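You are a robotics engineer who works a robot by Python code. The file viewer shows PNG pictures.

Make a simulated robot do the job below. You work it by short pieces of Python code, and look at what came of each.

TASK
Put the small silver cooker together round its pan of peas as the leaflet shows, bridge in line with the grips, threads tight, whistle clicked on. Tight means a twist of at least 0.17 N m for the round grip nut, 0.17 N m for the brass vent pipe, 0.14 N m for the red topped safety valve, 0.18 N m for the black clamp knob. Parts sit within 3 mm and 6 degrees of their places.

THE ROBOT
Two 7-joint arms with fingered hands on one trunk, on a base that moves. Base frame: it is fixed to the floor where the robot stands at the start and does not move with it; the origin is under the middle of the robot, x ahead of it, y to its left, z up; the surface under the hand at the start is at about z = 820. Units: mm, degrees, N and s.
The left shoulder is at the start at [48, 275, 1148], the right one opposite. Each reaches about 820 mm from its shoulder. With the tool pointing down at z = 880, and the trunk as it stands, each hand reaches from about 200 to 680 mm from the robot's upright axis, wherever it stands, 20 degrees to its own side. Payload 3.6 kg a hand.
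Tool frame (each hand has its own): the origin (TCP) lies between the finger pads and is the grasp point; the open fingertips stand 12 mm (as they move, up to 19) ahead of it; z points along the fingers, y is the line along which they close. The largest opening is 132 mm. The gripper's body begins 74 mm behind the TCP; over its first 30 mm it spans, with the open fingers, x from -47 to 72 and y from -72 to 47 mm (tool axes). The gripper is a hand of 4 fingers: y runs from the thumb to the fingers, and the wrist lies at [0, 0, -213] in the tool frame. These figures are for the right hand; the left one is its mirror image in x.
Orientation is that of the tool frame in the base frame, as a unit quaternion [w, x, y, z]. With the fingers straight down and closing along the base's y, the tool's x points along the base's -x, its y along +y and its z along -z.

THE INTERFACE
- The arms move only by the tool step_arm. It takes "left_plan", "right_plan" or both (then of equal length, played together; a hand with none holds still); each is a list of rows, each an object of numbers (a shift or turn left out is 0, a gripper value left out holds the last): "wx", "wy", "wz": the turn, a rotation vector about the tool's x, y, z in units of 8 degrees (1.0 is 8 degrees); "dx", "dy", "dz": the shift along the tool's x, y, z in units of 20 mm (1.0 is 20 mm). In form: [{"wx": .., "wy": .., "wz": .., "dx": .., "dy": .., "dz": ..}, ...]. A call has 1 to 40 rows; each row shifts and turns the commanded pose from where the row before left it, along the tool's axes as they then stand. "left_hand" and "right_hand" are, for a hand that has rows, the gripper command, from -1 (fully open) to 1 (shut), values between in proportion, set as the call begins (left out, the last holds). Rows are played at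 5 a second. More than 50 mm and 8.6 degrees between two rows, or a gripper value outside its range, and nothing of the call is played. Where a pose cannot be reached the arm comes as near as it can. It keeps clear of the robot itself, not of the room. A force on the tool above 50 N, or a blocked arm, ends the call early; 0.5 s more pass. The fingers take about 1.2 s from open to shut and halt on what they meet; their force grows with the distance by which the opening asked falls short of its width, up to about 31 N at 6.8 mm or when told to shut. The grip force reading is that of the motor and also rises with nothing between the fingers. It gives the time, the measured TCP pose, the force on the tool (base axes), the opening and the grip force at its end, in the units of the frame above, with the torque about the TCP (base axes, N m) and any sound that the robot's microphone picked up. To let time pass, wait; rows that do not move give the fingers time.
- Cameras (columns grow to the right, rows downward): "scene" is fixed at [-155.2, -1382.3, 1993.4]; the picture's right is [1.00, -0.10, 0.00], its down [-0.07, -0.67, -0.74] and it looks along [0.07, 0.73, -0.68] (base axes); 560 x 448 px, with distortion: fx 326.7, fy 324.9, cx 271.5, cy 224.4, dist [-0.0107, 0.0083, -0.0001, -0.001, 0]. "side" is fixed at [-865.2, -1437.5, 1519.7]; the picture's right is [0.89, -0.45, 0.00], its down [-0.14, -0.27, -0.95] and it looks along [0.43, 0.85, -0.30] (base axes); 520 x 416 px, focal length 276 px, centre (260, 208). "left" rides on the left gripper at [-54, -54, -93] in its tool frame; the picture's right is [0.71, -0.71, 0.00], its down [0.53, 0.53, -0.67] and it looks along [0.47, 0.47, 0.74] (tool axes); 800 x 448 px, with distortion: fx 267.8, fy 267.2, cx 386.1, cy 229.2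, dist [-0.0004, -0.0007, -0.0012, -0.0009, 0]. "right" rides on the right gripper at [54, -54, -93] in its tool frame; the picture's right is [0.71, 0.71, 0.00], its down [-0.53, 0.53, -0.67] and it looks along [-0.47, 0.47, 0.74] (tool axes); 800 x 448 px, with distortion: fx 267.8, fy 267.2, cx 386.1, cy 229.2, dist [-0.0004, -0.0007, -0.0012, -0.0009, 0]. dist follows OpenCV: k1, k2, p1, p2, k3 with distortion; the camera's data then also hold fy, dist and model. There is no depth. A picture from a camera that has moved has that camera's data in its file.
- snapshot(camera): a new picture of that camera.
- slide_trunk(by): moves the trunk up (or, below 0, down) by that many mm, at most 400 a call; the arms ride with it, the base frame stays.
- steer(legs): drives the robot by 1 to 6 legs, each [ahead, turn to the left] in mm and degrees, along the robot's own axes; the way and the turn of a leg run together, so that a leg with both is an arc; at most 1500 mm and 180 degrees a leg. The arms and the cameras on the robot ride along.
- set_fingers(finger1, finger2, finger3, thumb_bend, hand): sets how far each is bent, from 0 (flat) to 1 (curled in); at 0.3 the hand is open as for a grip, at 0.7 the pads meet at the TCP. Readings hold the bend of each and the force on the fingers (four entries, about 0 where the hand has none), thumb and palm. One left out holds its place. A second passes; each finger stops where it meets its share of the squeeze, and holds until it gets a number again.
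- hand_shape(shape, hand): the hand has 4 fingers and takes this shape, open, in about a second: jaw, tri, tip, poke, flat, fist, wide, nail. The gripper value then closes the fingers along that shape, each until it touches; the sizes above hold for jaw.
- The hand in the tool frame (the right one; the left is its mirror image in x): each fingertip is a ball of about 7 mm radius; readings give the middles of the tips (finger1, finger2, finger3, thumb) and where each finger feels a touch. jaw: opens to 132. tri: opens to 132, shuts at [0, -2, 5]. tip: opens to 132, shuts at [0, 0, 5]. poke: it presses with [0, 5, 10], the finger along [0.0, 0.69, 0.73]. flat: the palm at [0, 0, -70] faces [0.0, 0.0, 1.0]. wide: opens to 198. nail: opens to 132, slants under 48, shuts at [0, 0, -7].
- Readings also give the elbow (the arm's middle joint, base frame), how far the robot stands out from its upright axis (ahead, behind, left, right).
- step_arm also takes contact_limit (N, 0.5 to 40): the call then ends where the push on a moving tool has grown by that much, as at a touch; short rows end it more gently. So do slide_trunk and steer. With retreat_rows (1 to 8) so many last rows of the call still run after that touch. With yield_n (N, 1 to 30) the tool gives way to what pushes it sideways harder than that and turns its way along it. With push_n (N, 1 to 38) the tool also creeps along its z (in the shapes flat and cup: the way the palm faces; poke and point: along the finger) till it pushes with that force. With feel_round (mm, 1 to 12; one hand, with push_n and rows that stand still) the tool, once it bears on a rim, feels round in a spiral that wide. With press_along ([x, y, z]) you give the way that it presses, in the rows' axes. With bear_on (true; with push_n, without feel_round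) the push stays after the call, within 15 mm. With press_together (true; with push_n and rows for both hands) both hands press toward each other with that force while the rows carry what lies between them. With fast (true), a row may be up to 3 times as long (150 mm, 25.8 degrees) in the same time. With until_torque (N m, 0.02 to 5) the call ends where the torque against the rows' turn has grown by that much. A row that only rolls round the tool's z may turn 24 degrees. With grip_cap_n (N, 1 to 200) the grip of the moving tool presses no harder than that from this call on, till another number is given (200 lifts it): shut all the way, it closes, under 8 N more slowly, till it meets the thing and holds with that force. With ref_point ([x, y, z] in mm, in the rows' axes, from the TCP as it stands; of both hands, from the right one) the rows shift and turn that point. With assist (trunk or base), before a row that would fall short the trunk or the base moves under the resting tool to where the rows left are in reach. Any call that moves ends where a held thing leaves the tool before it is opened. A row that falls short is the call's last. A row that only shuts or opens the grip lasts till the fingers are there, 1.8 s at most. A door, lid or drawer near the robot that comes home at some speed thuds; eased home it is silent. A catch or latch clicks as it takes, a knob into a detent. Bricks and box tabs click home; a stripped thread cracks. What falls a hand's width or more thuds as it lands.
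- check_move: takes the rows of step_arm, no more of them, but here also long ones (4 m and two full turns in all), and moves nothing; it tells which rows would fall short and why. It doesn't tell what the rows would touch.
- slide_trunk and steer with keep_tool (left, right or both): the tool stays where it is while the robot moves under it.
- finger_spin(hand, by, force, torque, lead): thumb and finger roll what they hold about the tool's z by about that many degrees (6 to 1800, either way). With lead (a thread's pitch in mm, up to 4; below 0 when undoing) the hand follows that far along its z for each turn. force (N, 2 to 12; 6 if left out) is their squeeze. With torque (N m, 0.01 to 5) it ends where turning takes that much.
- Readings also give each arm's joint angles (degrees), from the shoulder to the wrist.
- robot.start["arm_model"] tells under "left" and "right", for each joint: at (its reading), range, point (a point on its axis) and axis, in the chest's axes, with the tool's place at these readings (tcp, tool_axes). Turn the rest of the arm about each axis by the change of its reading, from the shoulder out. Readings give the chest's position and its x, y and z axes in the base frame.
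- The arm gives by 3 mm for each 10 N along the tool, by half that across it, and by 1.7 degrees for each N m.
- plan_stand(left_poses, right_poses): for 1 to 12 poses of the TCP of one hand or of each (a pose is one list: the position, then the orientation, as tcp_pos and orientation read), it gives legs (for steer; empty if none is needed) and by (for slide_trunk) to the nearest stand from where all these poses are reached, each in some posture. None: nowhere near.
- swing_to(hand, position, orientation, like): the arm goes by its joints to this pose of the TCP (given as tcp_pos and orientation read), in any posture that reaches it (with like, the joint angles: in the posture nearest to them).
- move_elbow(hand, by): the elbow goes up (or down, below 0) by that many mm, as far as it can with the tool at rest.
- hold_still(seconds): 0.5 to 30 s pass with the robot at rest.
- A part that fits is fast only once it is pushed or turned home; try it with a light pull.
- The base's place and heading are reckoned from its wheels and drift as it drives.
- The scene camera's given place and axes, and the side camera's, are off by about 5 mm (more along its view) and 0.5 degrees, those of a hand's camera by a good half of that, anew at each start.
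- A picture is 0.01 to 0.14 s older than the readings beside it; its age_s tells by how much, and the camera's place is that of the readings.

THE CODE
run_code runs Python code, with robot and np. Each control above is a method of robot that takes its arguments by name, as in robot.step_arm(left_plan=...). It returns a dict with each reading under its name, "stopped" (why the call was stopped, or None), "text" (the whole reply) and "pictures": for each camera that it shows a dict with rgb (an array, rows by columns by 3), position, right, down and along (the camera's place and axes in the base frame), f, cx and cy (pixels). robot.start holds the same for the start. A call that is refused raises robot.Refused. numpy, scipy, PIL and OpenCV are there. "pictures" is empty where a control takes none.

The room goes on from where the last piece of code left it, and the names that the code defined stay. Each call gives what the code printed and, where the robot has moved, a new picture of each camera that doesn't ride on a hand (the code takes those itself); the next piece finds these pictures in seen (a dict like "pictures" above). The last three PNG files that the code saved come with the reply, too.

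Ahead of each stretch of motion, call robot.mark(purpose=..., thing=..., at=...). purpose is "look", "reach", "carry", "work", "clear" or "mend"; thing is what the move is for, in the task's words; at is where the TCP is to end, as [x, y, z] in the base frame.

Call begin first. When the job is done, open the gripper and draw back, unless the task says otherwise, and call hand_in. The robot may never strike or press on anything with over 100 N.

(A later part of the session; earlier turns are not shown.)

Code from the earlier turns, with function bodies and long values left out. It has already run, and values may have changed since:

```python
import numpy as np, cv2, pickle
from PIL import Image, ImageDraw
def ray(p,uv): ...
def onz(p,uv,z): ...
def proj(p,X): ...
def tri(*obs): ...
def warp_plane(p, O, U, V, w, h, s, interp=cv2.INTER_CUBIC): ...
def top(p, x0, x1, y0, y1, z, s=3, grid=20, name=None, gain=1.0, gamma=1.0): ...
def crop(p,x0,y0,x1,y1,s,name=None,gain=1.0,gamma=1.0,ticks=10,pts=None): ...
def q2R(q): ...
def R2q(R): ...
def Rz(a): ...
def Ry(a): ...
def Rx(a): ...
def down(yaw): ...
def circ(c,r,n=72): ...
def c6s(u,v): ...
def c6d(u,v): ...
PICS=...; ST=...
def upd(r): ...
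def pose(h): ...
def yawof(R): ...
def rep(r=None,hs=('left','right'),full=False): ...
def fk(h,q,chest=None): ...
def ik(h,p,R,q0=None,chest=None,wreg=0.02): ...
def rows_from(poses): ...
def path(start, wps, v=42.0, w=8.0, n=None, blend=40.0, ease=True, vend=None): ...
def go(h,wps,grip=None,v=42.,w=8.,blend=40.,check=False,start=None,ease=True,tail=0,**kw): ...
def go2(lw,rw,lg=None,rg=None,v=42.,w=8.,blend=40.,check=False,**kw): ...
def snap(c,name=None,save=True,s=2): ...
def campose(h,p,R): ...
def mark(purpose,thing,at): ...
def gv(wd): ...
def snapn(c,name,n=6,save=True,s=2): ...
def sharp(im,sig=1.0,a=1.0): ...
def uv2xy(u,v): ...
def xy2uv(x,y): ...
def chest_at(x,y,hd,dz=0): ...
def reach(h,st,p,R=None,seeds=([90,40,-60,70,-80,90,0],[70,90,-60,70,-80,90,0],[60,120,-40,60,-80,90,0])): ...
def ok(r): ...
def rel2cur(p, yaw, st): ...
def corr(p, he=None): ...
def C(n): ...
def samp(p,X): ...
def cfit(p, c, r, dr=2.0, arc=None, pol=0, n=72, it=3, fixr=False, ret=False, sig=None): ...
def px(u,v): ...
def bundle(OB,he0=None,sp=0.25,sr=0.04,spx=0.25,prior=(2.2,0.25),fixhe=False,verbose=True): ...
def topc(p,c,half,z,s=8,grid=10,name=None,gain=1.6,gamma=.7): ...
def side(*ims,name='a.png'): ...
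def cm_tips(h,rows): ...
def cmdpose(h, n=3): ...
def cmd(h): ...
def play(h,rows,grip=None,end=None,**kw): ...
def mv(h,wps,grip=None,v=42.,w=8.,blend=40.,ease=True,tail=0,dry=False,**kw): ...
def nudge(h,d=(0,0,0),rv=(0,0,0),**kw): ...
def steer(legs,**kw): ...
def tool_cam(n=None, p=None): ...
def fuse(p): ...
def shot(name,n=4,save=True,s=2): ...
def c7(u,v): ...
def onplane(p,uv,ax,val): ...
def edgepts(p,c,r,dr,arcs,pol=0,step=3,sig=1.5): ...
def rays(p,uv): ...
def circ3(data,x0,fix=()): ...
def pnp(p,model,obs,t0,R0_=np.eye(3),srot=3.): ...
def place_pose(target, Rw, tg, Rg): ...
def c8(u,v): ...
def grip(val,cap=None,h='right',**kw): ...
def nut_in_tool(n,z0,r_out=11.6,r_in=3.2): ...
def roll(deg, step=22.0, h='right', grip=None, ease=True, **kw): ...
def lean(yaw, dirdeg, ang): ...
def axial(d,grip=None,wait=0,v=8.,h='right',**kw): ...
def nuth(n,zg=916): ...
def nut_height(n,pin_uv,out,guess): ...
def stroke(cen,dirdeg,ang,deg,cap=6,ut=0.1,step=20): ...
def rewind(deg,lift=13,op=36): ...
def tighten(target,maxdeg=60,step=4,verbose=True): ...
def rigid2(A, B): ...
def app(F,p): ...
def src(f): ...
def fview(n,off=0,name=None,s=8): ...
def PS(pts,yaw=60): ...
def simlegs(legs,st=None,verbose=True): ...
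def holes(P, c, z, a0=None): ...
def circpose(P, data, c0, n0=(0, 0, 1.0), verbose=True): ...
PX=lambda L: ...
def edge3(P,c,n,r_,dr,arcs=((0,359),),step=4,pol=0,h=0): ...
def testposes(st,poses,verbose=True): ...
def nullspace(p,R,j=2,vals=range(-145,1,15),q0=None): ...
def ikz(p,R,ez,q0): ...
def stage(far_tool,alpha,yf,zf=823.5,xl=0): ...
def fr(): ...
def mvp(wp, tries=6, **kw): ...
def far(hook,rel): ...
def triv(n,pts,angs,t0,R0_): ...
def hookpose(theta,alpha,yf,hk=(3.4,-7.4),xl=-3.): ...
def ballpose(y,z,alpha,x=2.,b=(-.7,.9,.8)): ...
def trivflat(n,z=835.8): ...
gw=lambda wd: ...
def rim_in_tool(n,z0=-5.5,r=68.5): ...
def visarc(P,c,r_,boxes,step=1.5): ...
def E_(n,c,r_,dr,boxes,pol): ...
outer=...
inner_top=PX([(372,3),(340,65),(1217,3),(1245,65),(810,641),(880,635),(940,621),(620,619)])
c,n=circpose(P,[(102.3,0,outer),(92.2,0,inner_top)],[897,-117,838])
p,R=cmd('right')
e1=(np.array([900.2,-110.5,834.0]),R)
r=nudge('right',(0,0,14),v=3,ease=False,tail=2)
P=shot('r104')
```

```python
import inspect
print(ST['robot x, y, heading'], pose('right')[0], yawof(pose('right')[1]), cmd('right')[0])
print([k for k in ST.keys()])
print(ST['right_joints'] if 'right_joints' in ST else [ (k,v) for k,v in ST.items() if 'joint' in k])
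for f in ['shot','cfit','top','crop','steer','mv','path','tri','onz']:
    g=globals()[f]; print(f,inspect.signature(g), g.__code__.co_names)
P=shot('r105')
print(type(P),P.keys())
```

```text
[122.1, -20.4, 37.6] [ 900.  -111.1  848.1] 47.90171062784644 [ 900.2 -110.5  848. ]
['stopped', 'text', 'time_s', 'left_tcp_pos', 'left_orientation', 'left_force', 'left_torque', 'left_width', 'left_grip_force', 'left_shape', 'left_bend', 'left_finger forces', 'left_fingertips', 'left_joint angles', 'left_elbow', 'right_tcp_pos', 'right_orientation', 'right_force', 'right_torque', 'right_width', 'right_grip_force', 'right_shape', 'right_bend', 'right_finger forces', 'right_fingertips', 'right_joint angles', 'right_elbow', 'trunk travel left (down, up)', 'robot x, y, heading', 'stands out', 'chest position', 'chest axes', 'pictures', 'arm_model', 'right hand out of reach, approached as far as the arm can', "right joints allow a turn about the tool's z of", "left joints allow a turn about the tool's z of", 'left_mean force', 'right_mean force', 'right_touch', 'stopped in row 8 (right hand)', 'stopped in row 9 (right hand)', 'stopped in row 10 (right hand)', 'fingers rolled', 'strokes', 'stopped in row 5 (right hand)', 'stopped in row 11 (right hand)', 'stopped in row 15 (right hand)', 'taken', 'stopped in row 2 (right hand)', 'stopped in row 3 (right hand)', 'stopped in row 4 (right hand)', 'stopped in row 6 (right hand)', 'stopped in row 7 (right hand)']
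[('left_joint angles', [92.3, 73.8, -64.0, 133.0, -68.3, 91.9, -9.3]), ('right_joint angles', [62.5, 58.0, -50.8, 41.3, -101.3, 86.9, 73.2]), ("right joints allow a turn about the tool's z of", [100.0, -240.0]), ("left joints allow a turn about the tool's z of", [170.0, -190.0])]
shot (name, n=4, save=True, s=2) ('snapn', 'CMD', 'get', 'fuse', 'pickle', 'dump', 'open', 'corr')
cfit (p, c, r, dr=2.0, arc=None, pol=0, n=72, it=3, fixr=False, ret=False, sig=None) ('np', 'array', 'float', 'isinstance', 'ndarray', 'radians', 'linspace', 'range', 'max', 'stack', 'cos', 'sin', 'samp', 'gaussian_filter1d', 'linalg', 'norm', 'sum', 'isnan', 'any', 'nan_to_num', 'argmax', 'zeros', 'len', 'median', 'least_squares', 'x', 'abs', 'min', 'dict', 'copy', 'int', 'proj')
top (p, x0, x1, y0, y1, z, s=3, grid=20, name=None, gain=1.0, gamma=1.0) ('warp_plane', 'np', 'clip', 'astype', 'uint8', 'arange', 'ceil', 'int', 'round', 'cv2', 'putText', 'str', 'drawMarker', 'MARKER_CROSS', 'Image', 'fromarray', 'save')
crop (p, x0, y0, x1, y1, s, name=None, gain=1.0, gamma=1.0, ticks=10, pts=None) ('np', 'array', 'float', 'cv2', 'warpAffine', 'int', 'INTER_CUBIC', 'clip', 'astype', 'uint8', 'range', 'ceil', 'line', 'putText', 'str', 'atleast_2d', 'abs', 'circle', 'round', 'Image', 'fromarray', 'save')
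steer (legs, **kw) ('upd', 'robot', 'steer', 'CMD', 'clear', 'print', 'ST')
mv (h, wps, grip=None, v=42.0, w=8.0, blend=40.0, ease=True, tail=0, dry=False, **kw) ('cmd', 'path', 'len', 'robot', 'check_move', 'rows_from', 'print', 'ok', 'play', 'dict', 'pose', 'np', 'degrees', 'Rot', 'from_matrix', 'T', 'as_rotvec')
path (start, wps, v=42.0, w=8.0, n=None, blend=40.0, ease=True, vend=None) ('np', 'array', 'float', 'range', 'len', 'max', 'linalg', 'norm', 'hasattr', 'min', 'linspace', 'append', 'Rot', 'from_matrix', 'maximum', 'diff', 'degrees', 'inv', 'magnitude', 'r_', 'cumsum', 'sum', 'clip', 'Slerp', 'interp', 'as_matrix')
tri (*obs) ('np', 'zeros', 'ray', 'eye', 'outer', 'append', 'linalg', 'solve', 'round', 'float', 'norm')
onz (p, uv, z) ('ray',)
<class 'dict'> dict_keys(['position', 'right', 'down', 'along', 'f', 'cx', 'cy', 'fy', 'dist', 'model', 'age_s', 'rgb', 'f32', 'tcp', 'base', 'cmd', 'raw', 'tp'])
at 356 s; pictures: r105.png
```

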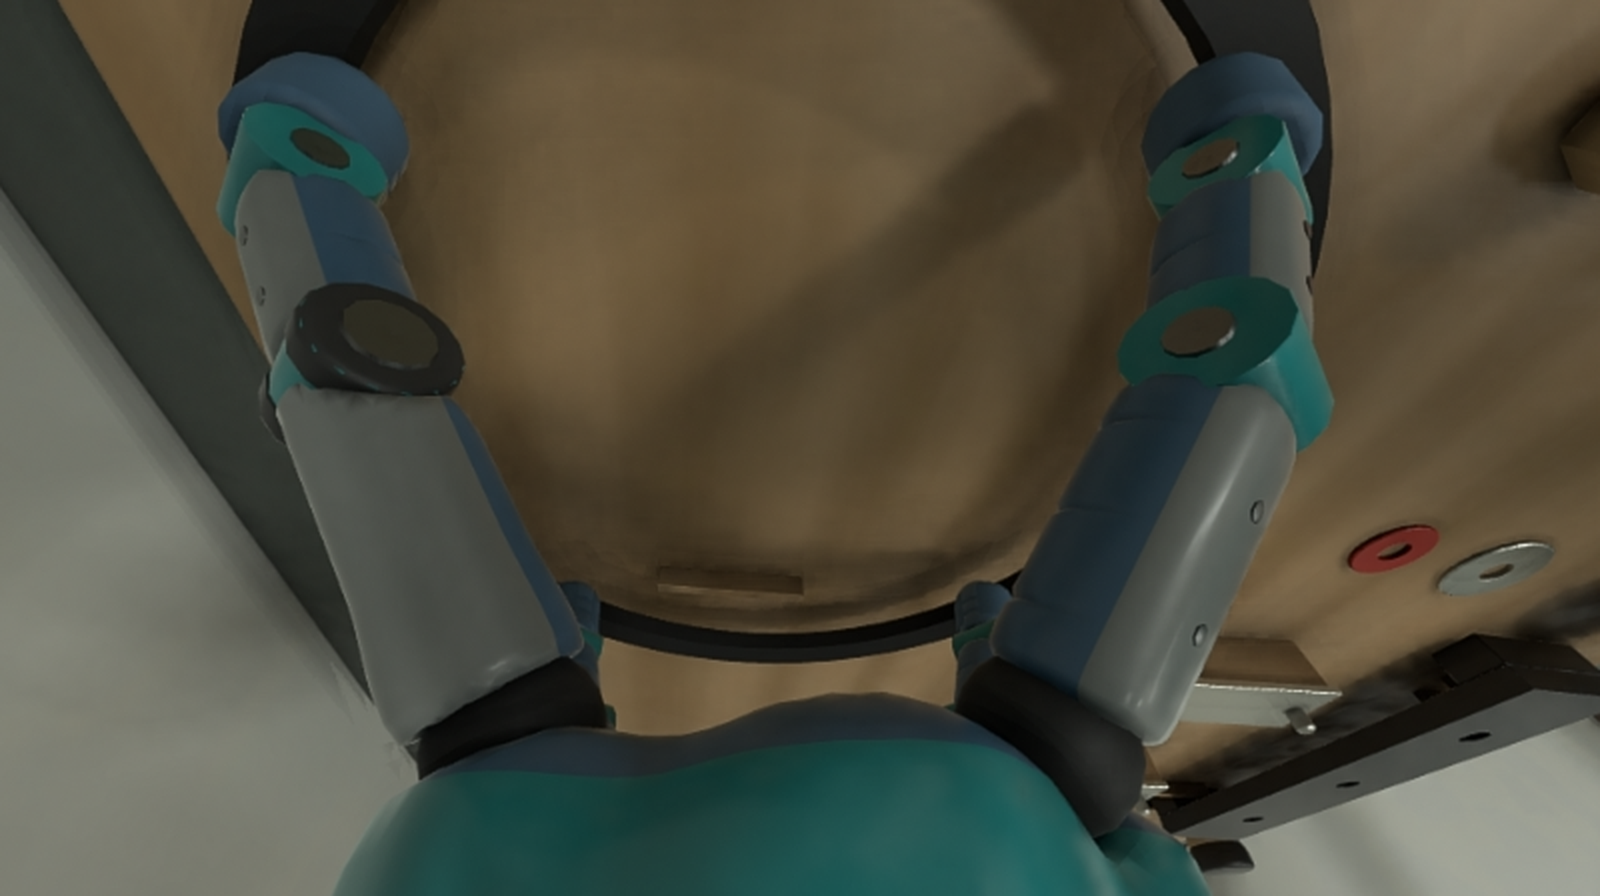

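```python
simlegs([[0,-14]])
mark('carry','gasket',[575,-594,975])
wp=[(np.array([900,-111,900.]),down(48)),(np.array([740,-175,990.]),down(48))]
print(mv('right',wp,dry=True))
```

```text
ends [124.   -9.9  23.6] uv [124.   2.] max u 440 shoulder [ 278. -242.]
8 rows every row is in reach
right fingertips at the last pose, as now bent (base frame): [[682.0, -240.0, 994.0], [675.0, -117.0, 994.0], [798.0, -111.0, 994.0], [805.0, -233.0, 995.0]]
None
at 356 s; pictures: scene, side
```

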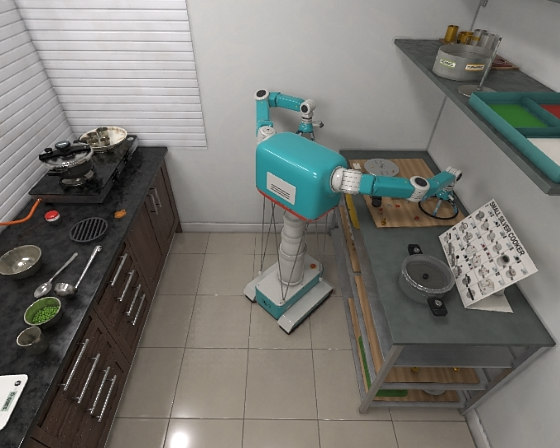

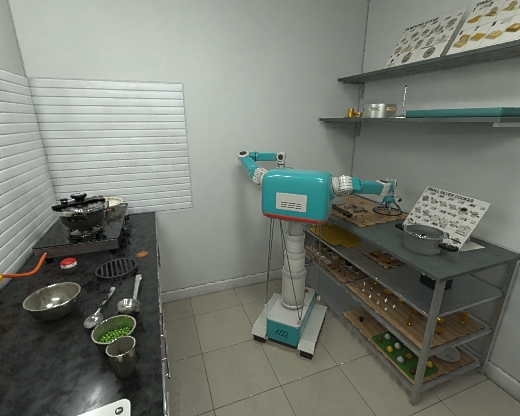

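```python
r=mv('right',wp,v=30); rep(r,'right'); fr()
r=steer([[0,-14]]); rep(r,'right'); fr()
print(ST['right_joint angles'])
P=shot('r106')
```

```text
-> off target by [ 0.8 -0.5 -1.1] [-0.21 -0.09 -0.1 ]
stopped: None t 358.9
right p [ 740.8 -175.5  988.9] yaw 47.9 z [0.002, -0.004, -1.0] F [0.2, 0.1, 0.5] T [0.01, -0.02, -0.03] w 162.7 g 0.1 wide ff [0.0, 0.0, 0.0, 0.0, 0.1, 0.1] q [47.2, 97.2, -38.2, 103.0, -79.4, 92.6, 101.3]
   right joints allow a turn about the tool's z of : [70.0, -270.0]
   tips [[88.7, 0.1, -4.5], [-0.2, 88.8, -4.1], [-89.8, 0.2, -5.1], [0.6, -89.2, -4.0]] [0.14, 0.14, 0.14, 0.05] 
   touch [[93.2, -3.8, 0.1], [4.1, 92.3, 0.1], [-92.8, 4.4, 0.0], [-3.8, -92.9, -0.1]]
base [118.6, -5.8, 23.9] None
stopped: None t 360.6
right p [ 681.4 -308.9  988.7] yaw 34.2 z [0.003, -0.003, -1.0] F [-0.1, 0.2, -0.6] T [-0.01, -0.02, -0.03] w 162.7 g 0.1 wide ff [0.0, 0.0, 0.0, 0.1, 0.0, 0.1] q [47.1, 97.2, -38.2, 103.1, -79.3, 92.5, 101.3]
   tips [[88.7, 0.1, -4.5], [-0.2, 88.8, -4.1], [-89.8, 0.2, -5.1], [0.6, -89.2, -4.0]] [0.14, 0.14, 0.14, 0.05] 
   touch [[93.2, -3.8, 0.1], [4.1, 92.3, 0.1], [-92.8, 4.4, 0.0], [-3.8, -92.9, -0.1]]
[47.1, 97.2, -38.2, 103.1, -79.3, 92.5, 101.3]
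at 361 s; pictures: scene, side, r106.png
```

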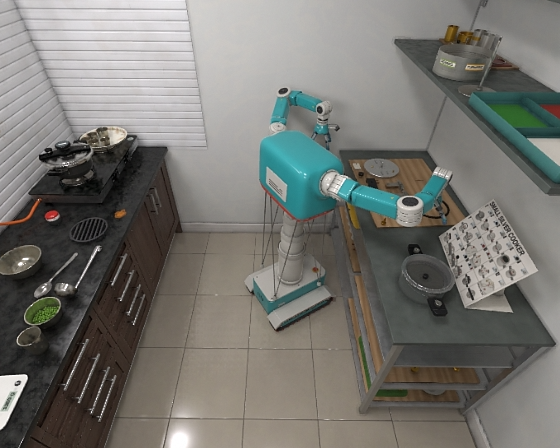

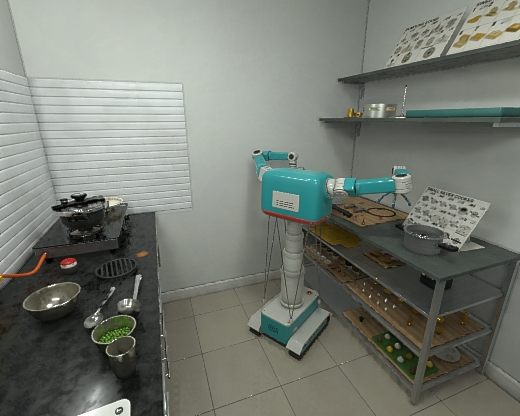

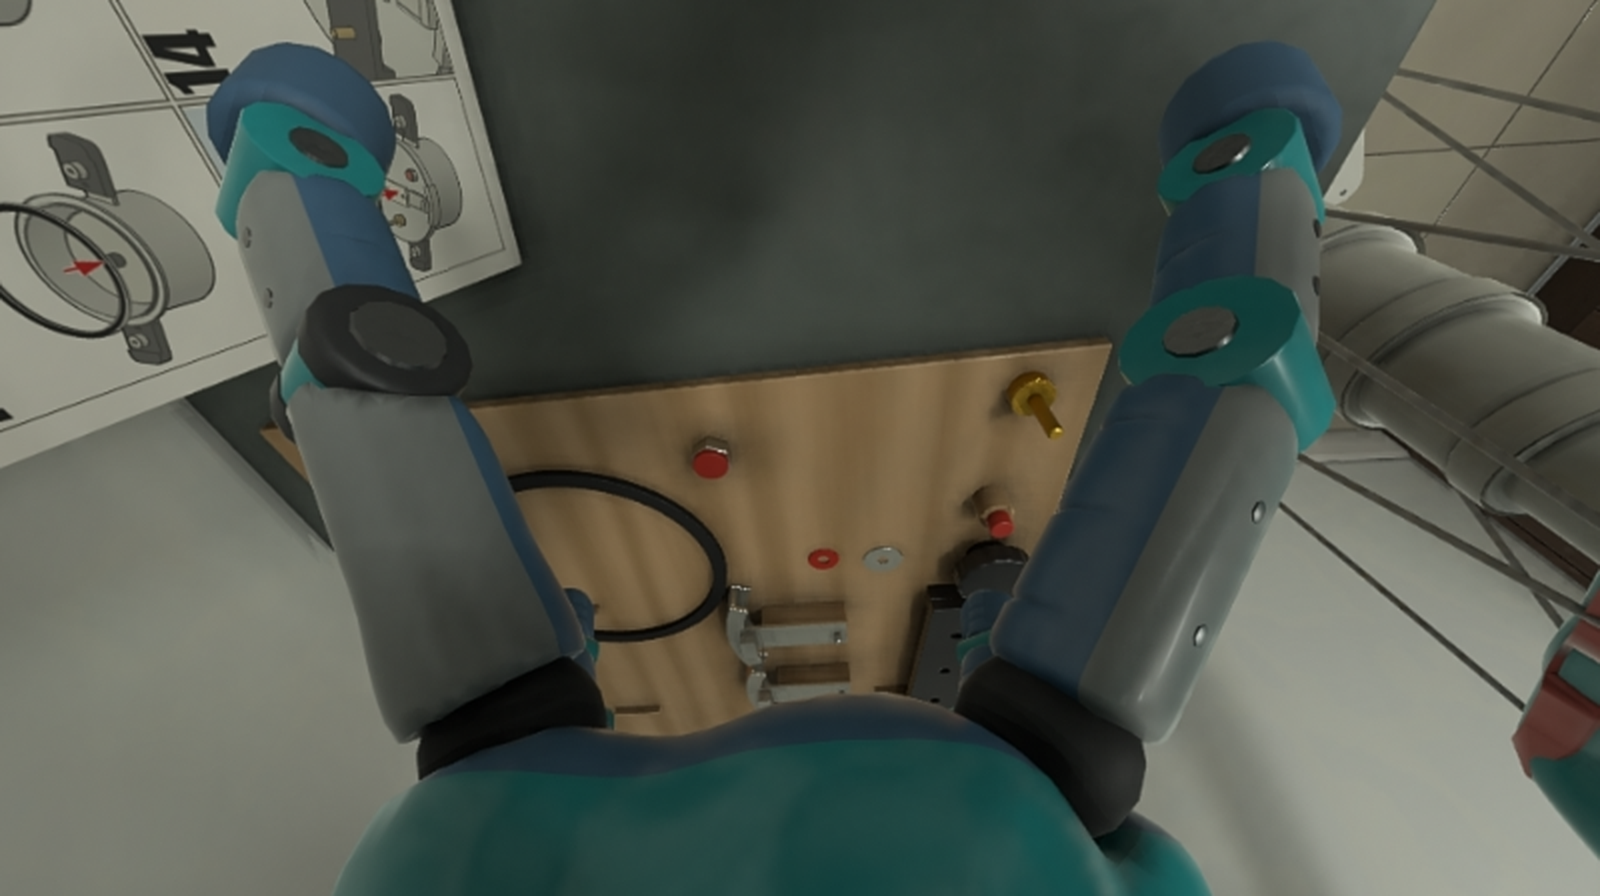

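```python
print(ST['text'][:1500])
P=C('r106')
top(P,680,1040,-260,40,834,s=4,name='a.png',gain=1.3)
```

```text
time_s: 0.0
left_tcp_pos: [417.5, 34.3, 1155.8]
left_orientation: [0.0, 0.0, 1.0, 0.0]
left_force: [0.9, -0.3, 0.6]
left_torque: [0.02, -0.02, 0.0]
left_width: 132.0
left_grip_force: 0.0
left_shape: jaw
left_bend: [0.3, 0.3, 0.3, 0.3]
left_finger forces: [0.0, 0.1, 0.1, 0.0, 0.0, 0.0]
left_fingertips: [[-73.5, -0.4, 5.2], [0.1, 73.2, 4.7], [73.4, -0.9, 4.5], [0.6, -73.3, 5.2]]
left_joint angles: [108.2, 31.1, -56.9, 81.5, -72.8, 111.1, -10.5]
left_elbow: [339.6, 291.9, 1258.6]
right_tcp_pos: [425.3, -360.6, 1126.6]
right_orientation: [-0.002, 0.0, 1.0, 0.0]
right_force: [-0.5, -0.3, -1.0]
right_torque: [-0.03, 0.02, -0.01]
right_width: 131.9
right_grip_force: 0.0
right_shape: jaw
right_bend: [0.3, 0.3, 0.3, 0.3]
right_finger forces: [0.1, 0.0, 0.0, 0.1, 0.0, 0.0]
right_fingertips: [[71.5, -0.6, 4.8], [-0.3, 71.6, 5.6], [-72.1, -0.3, 5.2], [-0.9, -73.1, 4.8]]
right_joint angles: [83.8, 77.5, -46.1, 99.0, -73.5, 115.2, 136.1]
right_elbow: [224.1, -524.9, 1213.7]
trunk travel left (down, up): [-400.0, 276.0]
robot x, y, heading: [-1.2, -3.0, -0.0]
stands out: [505.0, 254.0, 359.0, 596.0]
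chest position: [9.2, -0.4, 1123.5]
chest axes: [[0.9992, -0.0001, -0.0389], [0.0001, 1.0, 0.0], [0.0389, 0.0, 0.9992]]
at 361 s; pictures: a.png
```

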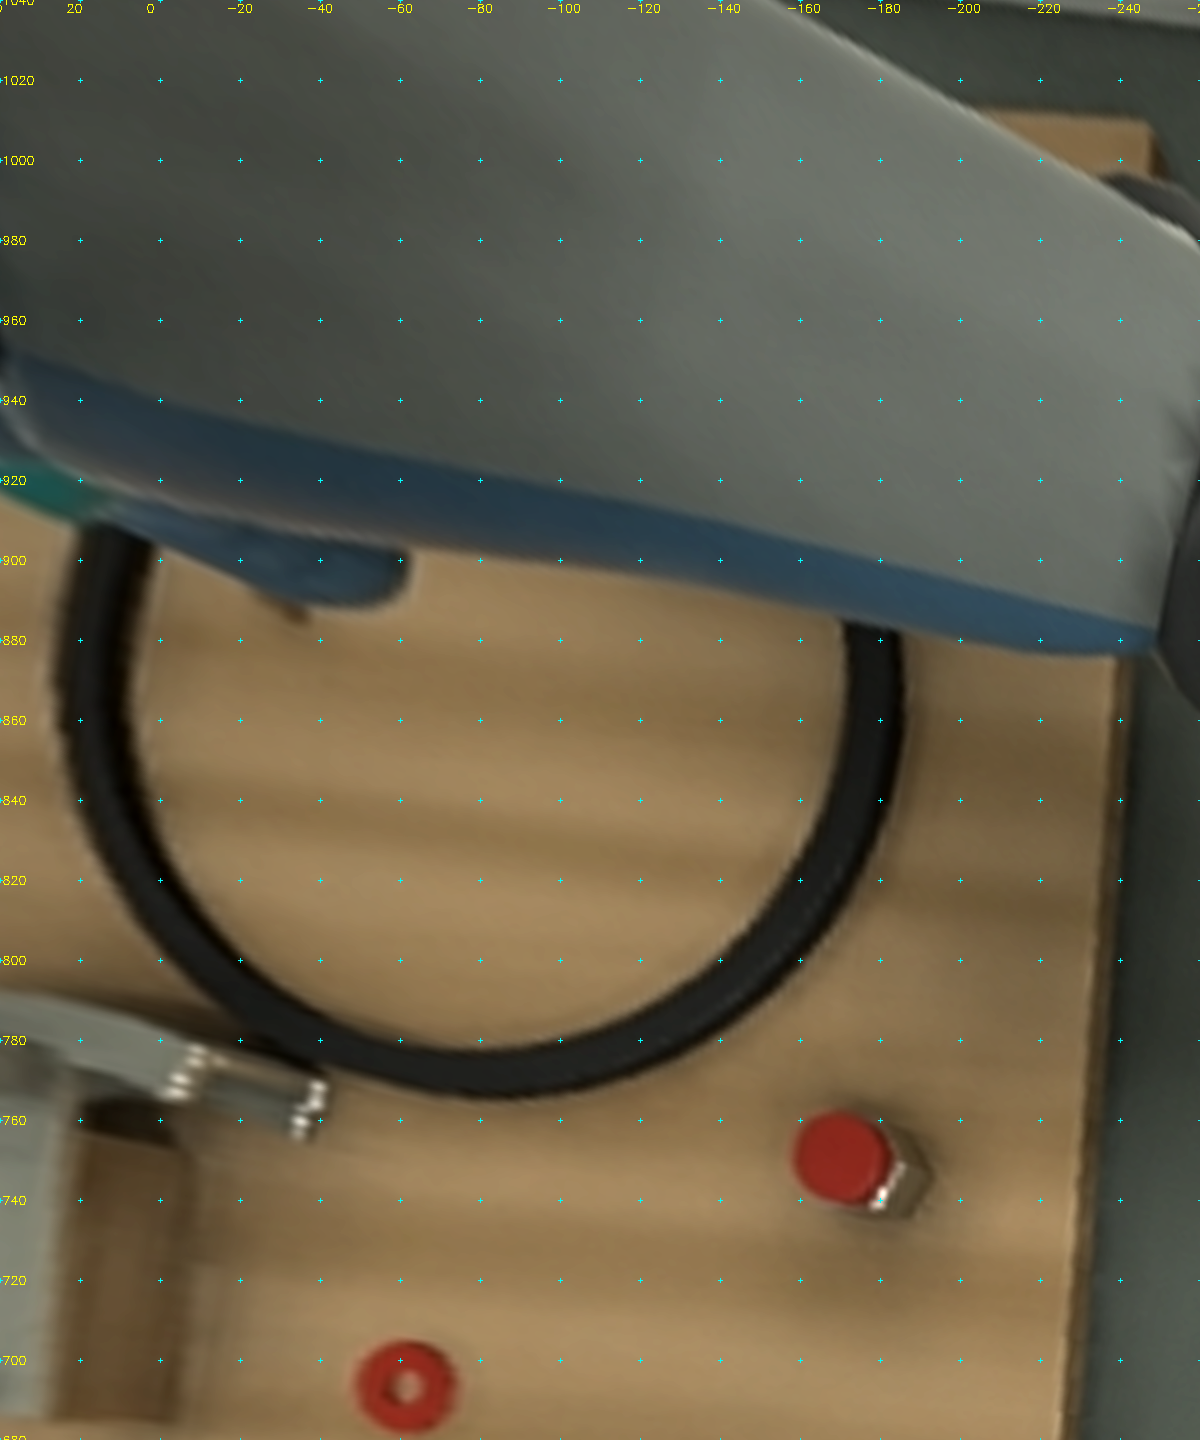

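```python
for n in ['r%d'%i for i in range(90,107)]:
    if n in PICS:
        p=PICS[n]; print(n,np.round(p['tp'][0],1),round(yawof(p['tp'][1]),1),p['base'])
ims=[]
for n in ['r97','r98','r99','r105']:
    if n in PICS: ims.append(top(C(n),760,1030,-250,40,836,s=2.6,gain=1.4))
Image.fromarray(np.vstack([np.hstack(ims[:2]),np.hstack(ims[2:4])])).save('a.png')
crop(C('r106'),230,215,390,375,7,name='b.png',gain=1.5,gamma=.8)
```

```text
r90 [ 582.  -574.2  999.2] 39.8 [124.8, -9.7, 22.8]
r91 [844.3  17.8 999.9] 14.6 [136.2, -19.9, 57.5]
r92 [934.8  70.8 893.4] 15.3 [136.4, -20.1, 57.5]
r93 [935.1  75.6 879.3] 15.2 [136.4, -20.1, 57.5]
r94 [770.8 -39.2 990. ] 39.9 [136.4, -20.1, 57.5]
r95 [ 574.9 -594.5  965. ] 39.9 [119.5, -7.1, 22.9]
r96 [ 572.7 -595.   905.4] 39.7 [119.5, -7.1, 22.9]
r97 [ 578.5 -585.4  983.4] 39.7 [119.5, -7.1, 22.9]
r98 [ 883.  -117.6  903.5] 48.0 [122.1, -20.4, 37.6]
r99 [ 897.2 -119.   868.9] 48.0 [122.1, -20.4, 37.6]
r100 [ 897.6 -117.8  841.9] 48.0 [122.1, -20.4, 37.6]
r101 [ 898.  -117.4  840.6] 48.0 [122.1, -20.4, 37.6]
r102 [ 897.1 -115.3  847.4] 48.1 [122.1, -20.4, 37.6]
r103 [ 897.3 -114.2  835.8] 47.9 [122.1, -20.4, 37.6]
r104 [ 900.  -111.3  848.3] 47.9 [122.1, -20.4, 37.6]
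r105 [ 900.  -111.3  848.3] 47.9 [122.1, -20.4, 37.6]
r106 [ 681.4 -309.5  988.6] 34.1 [118.6, -5.8, 23.9]
at 361 s; pictures: a.png, b.png
```

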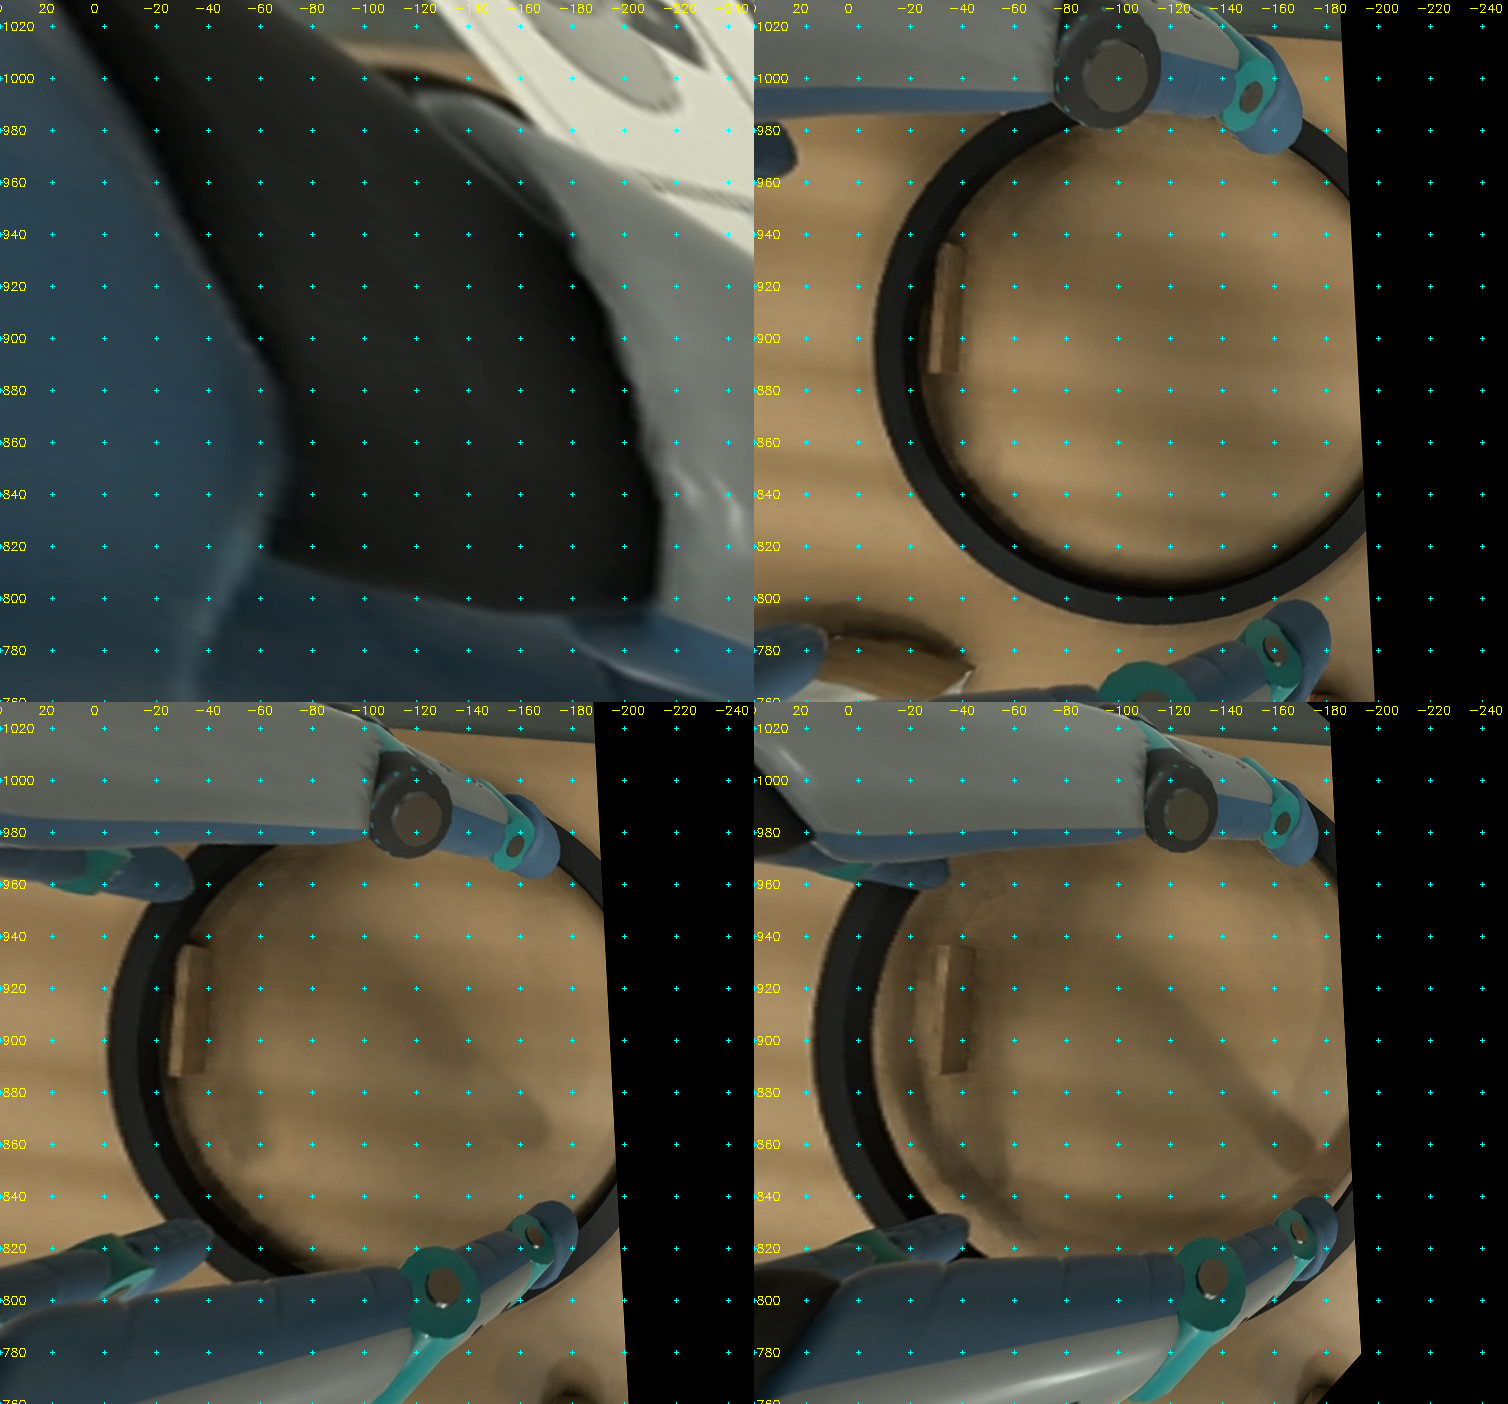

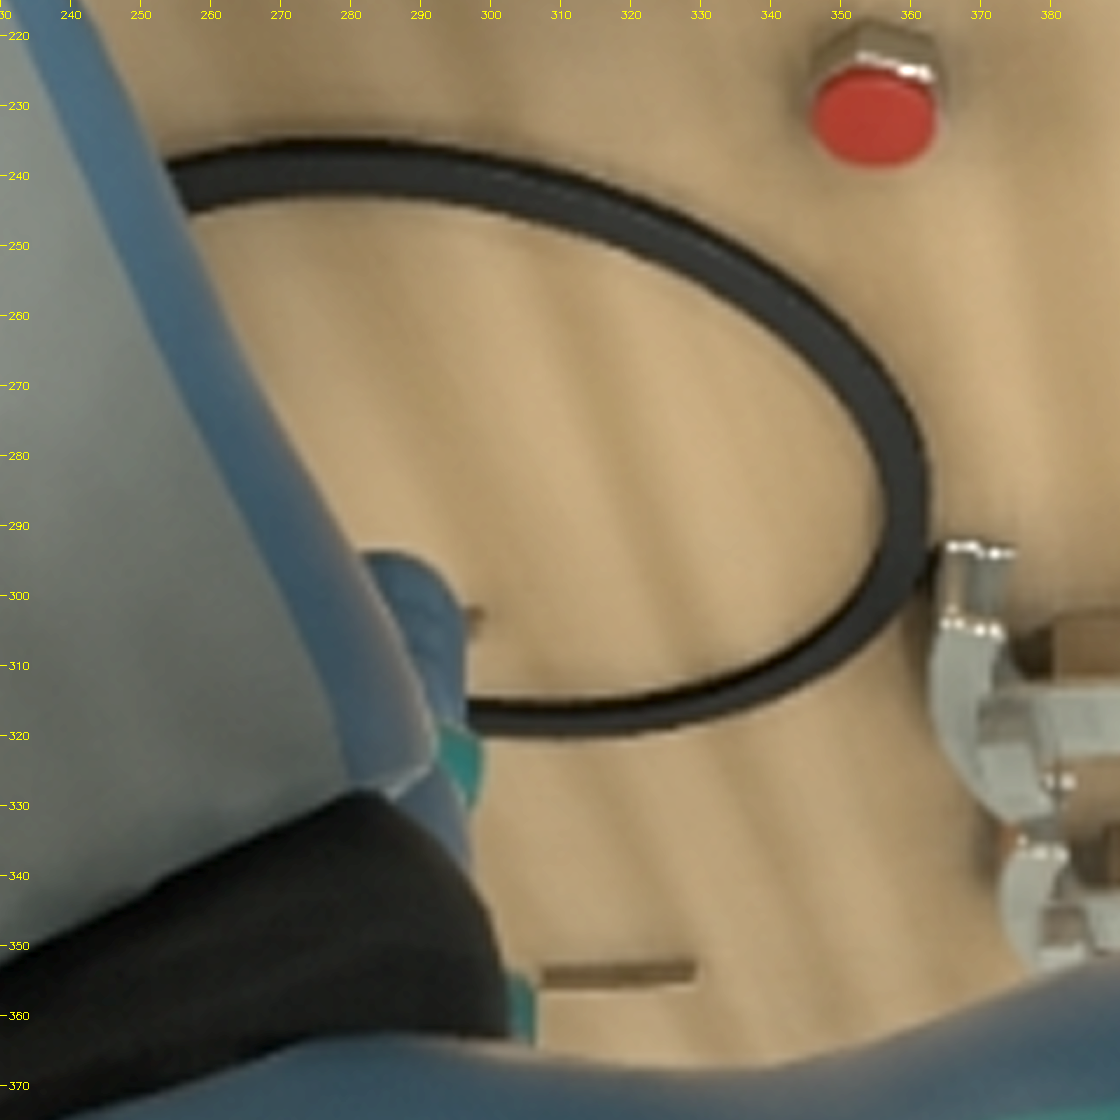

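```python
P=C('r106')
GC=np.array([868,-83,836.7])
a=np.arange(100,262,3.)
print(cfit(P,GC,102.3,dr=5,arc=np.arange(95,170,3.),fixr=True))
print(cfit(P,GC,92.2,dr=5,arc=np.arange(190,275,3.),fixr=True))
mark('mend','gasket',[835,-174,838])
wp=[(np.array([812,-178,905.]),down(-15))]
mv('right',wp,dry=True)
print(ik('right',np.array([868,-180,835.]),down(0)))
```

```text
{'c': array([868.88, -80.62, 836.7 ]), 'r': 102.3, 'med': 0.20511684655073736, 'n': 23, 'uv': array([295.75, 286.19])}
{'c': array([868.92, -81.3 , 836.7 ]), 'r': 92.2, 'med': 0.16936671977720152, 'n': 29, 'uv': array([295.54, 285.93])}
8 rows every row is in reach
right fingertips at the last pose, as now bent (base frame): [[726.0, -155.0, 910.0], [835.0, -92.0, 910.0], [898.0, -201.0, 910.0], [789.0, -264.0, 910.0]]
(array([  73.93,   39.27,  -58.9 ,   17.42, -100.52,   83.11,  104.99]), 0.15741991538004016, 0.047073297490442916)
at 361 s; pictures: scene, side
```

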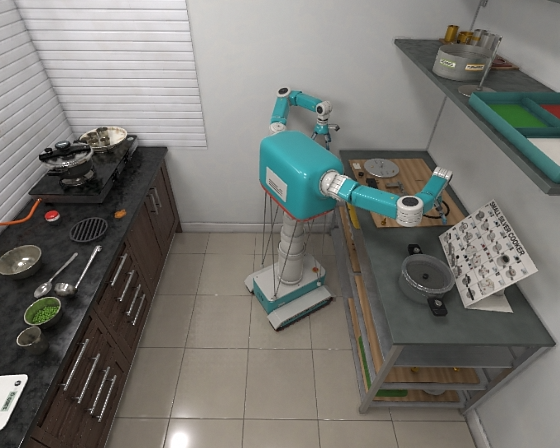

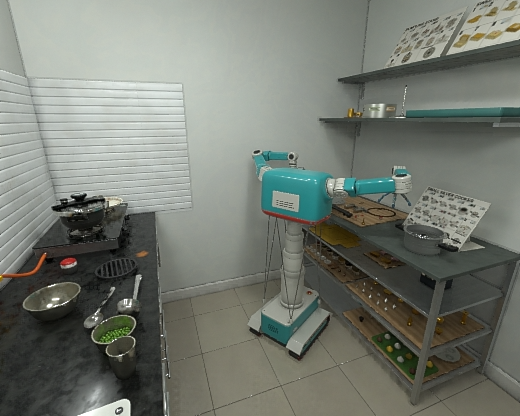

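```python
GC=np.array([868.9,-81,836.7])
r=upd(robot.hand_shape(shape='nail',hand='right'))
r=mv('right',wp,grip=gv(28),v=34); rep(r,'right'); fr()
P=shot('r107')
top(P,760,1000,-260,40,836.7,s=4,name='a.png',gain=1.3)
fview('r107',0,'b.png')
```

```text
-> off target by [-0.3  1.4 -1.2] [-0.31  0.27  0.07]
stopped: None t 363.5
right p [ 811.7 -176.6  903.8] yaw -14.9 z [-0.005, -0.005, -1.0] F [0.5, 0.3, 0.6] T [0.01, 0.04, 0.04] w 39.8 g 0.1 nail ff [0.0, 0.1, 0.1, 0.0, 0.0, 0.0] q [65.6, 58.4, -49.9, 63.6, -100.9, 95.6, 144.6]
   right joints allow a turn about the tool's z of : [30.0, -310.0]
   tips [[96.2, -0.4, -9.0], [-0.3, 20.9, -5.8], [-96.2, -0.7, -9.6], [0.3, -25.0, -5.5]] [0.05, 0.66, 0.06, 0.51] 
   touch [[93.2, -3.8, 0.1], [4.1, 92.3, 0.1], [-92.8, 4.4, 0.0], [-3.8, -92.9, -0.1]]
at 364 s; pictures: scene, side, r107.png, a.png, b.png
```

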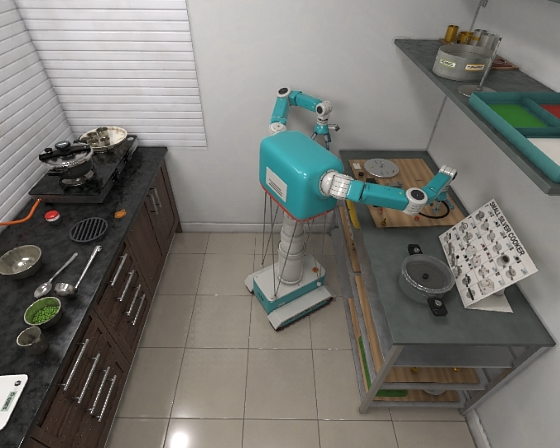

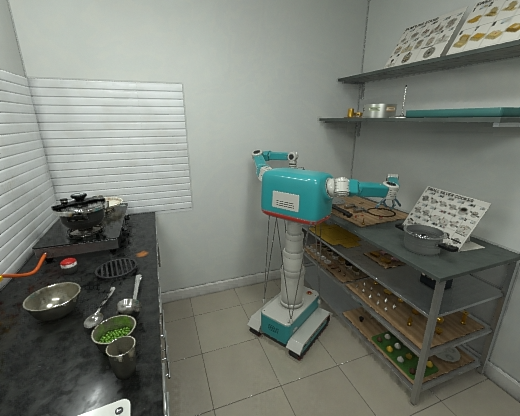

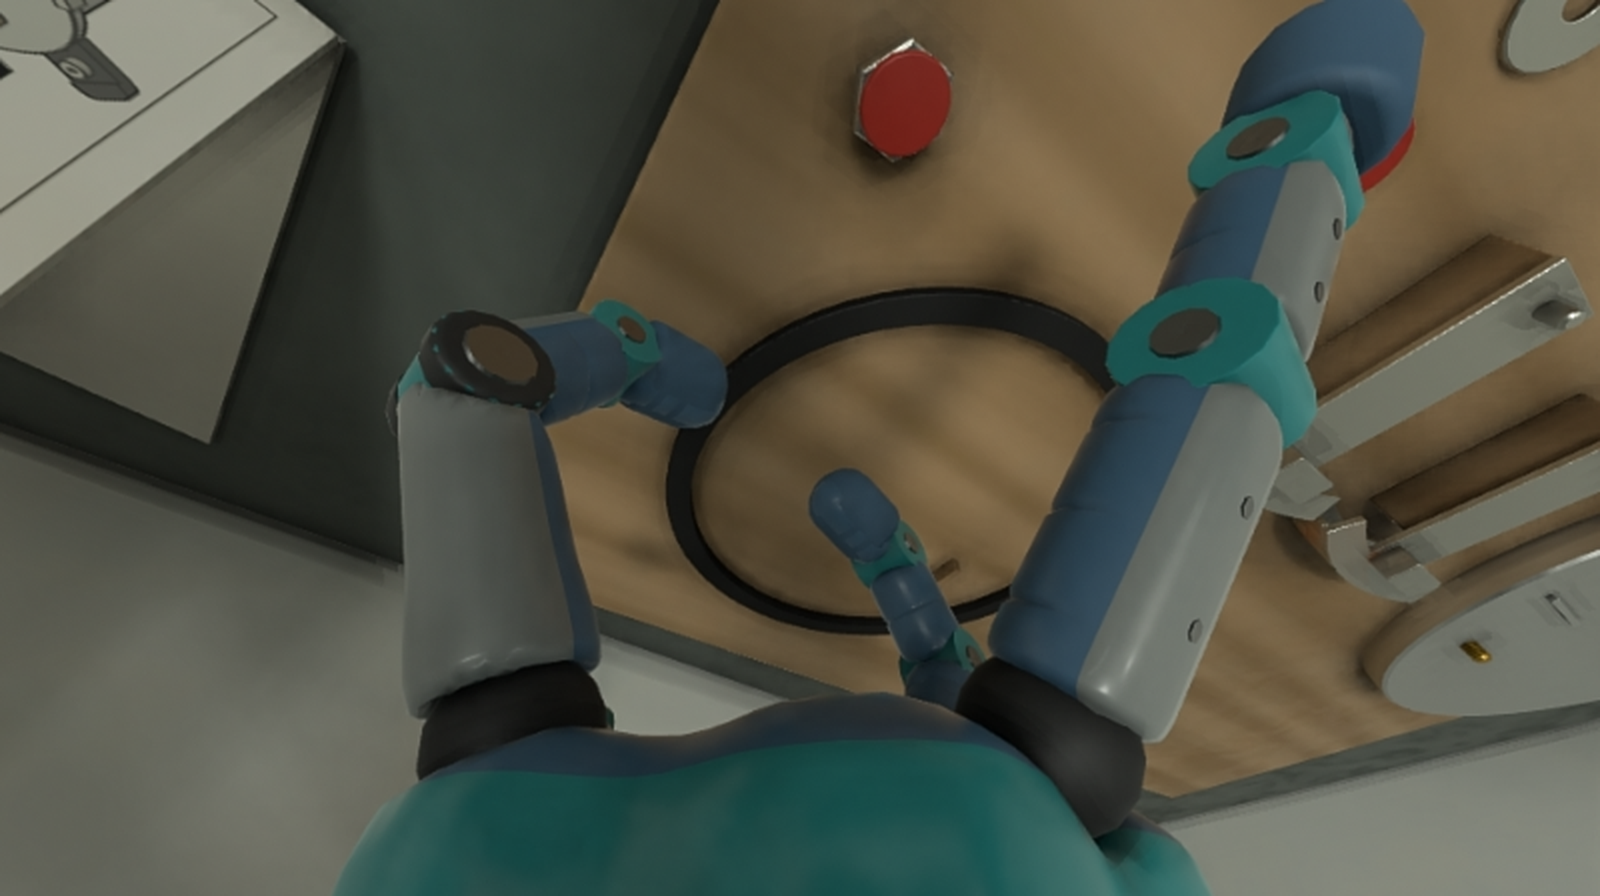

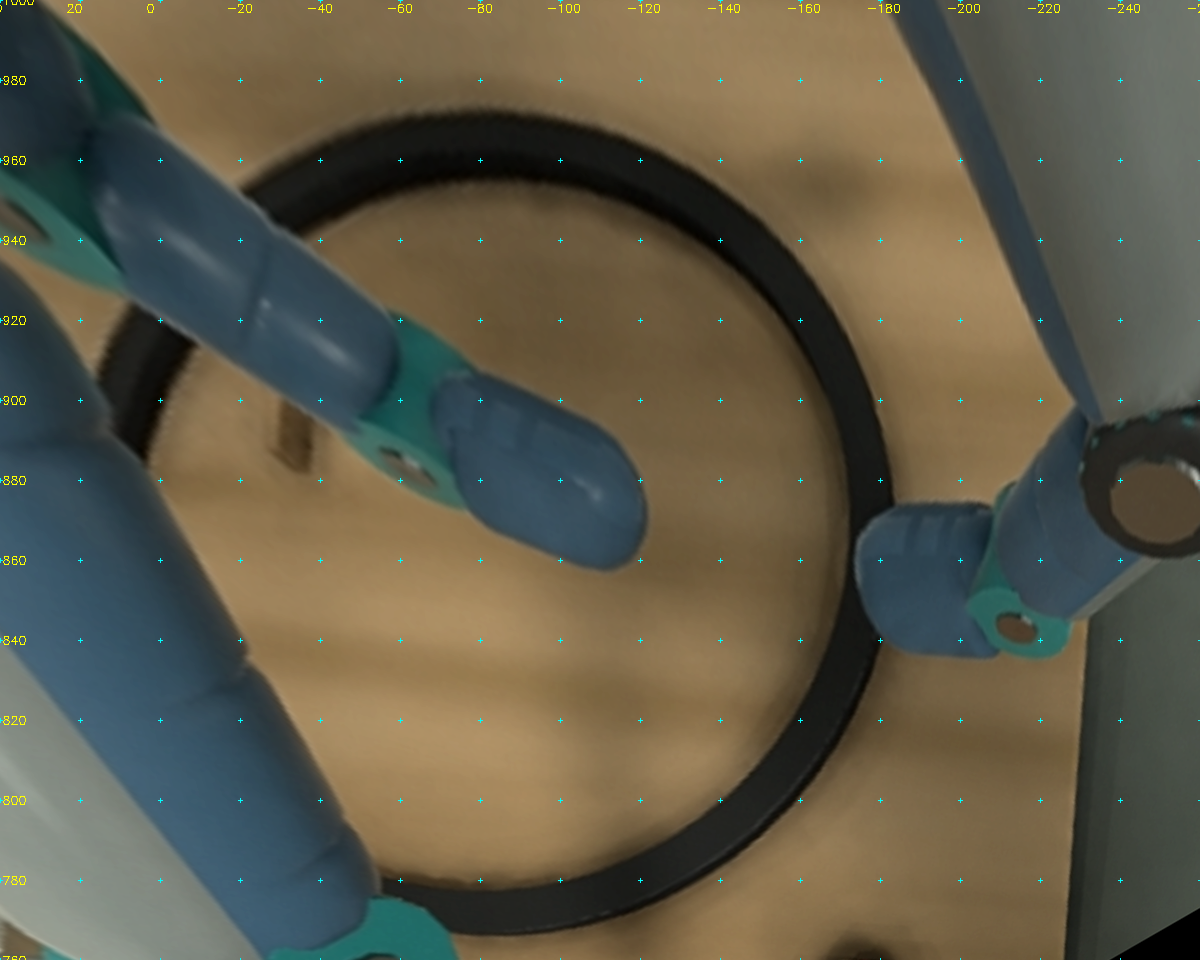

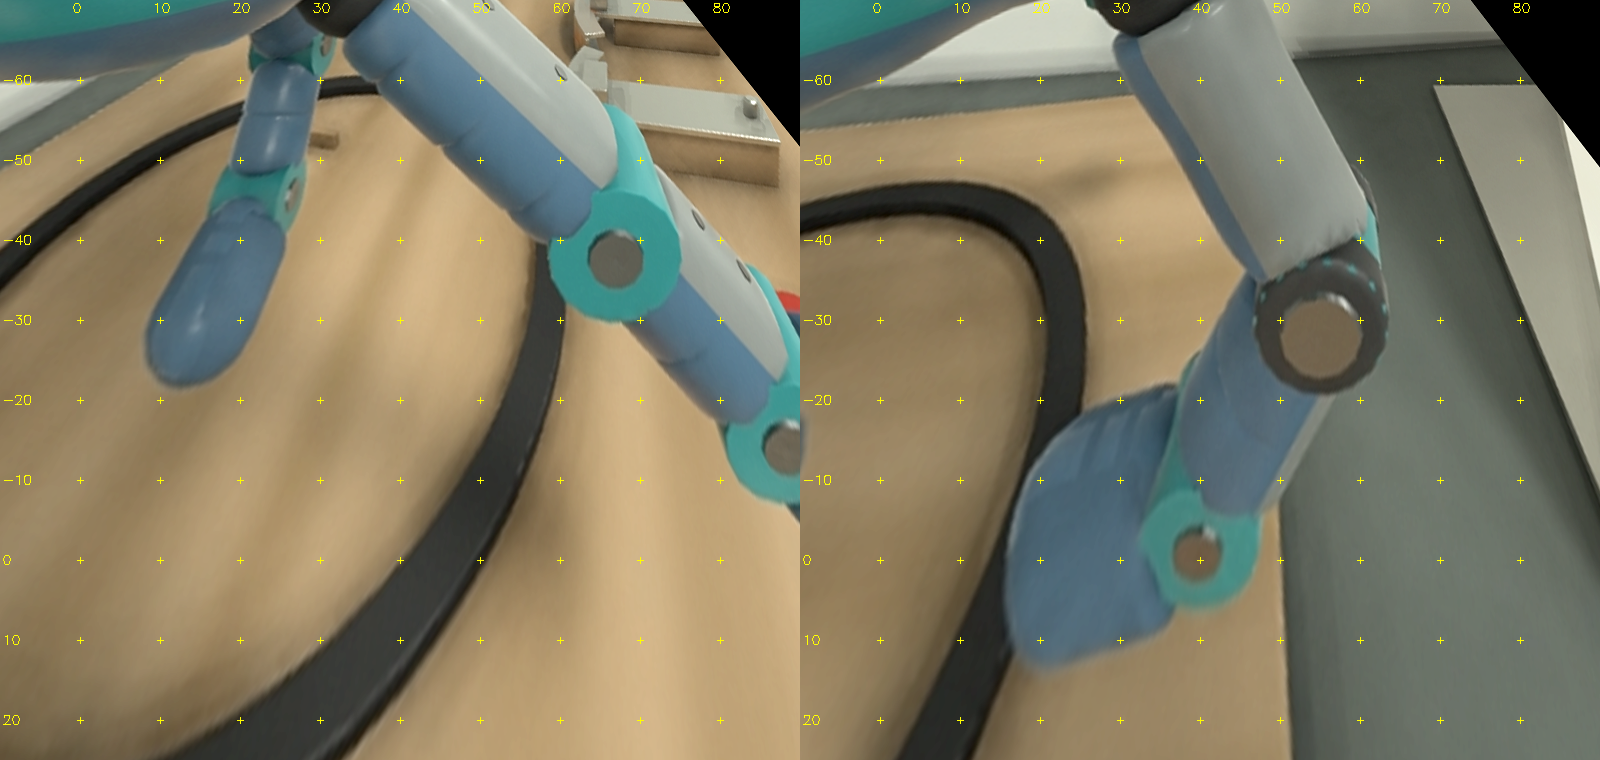

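```python
P=C('r107')
f1=cfit(P,GC,102.3,dr=3,arc=np.r_[np.arange(-60,35,3.)],fixr=True); print(f1)
f2=cfit(P,GC,92.2,dr=3,arc=np.r_[np.arange(170,250,3.)],fixr=True); print(f2)
f3=cfit(P,GC,102.3,dr=3,arc=np.r_[np.arange(-85,35,3.)],fixr=False); print(f3)
GC=np.array([869.0,-81.0,836.7])
yaw=-20; R=down(yaw); pg=GC-97.25*R[:,1]+2*R[:,1]; print(pg)
r=mv('right',[(np.r_[pg[:2],850.],R),(np.r_[pg[:2],842.],R)],grip=0.76,v=20,blend=8); rep(r,'right'); fr()
P=shot('r108')
```

```text
{'c': array([870.07, -80.2 , 836.7 ]), 'r': 102.3, 'med': 0.11466380140273458, 'n': 32, 'uv': array([448.4 , 256.44])}
{'c': array([869.79, -79.78, 836.7 ]), 'r': 92.2, 'med': 0.11290147570682052, 'n': 27, 'uv': array([448.97, 256.42])}
{'c': array([868.7 , -79.43, 836.7 ]), 'r': 103.8264906366221, 'med': 0.09826647235483676, 'n': 40, 'uv': array([450.06, 255.84])}
[ 836.42 -170.51  836.7 ]
   -> off target by [-0.02  0.41 -0.8 ] [0.15 0.21 0.42]
stopped: None t 364.9
right p [ 836.4 -170.1  841.2] yaw -19.6 z [-0.004, 0.003, -1.0] F [0.1, -0.2, 0.9] T [-0.05, -0.01, 0.0] w 15.2 g 0.0 nail ff [0.0, 0.0, 0.0, 0.1, 0.1, 0.0] q [65.1, 50.2, -52.2, 48.7, -104.0, 88.2, 142.0]
   right joints allow a turn about the tool's z of : [30.0, -310.0]
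   tips [[95.0, 0.5, -8.8], [0.1, 14.0, -7.1], [-96.3, 0.1, -8.7], [-0.2, -14.4, -6.9]] [0.06, 0.71, 0.06, 0.59] 
   touch [[93.2, -3.8, 0.1], [4.1, 92.3, 0.1], [-92.8, 4.4, 0.0], [-3.8, -92.9, -0.1]]
at 365 s; pictures: scene, side, r108.png
```

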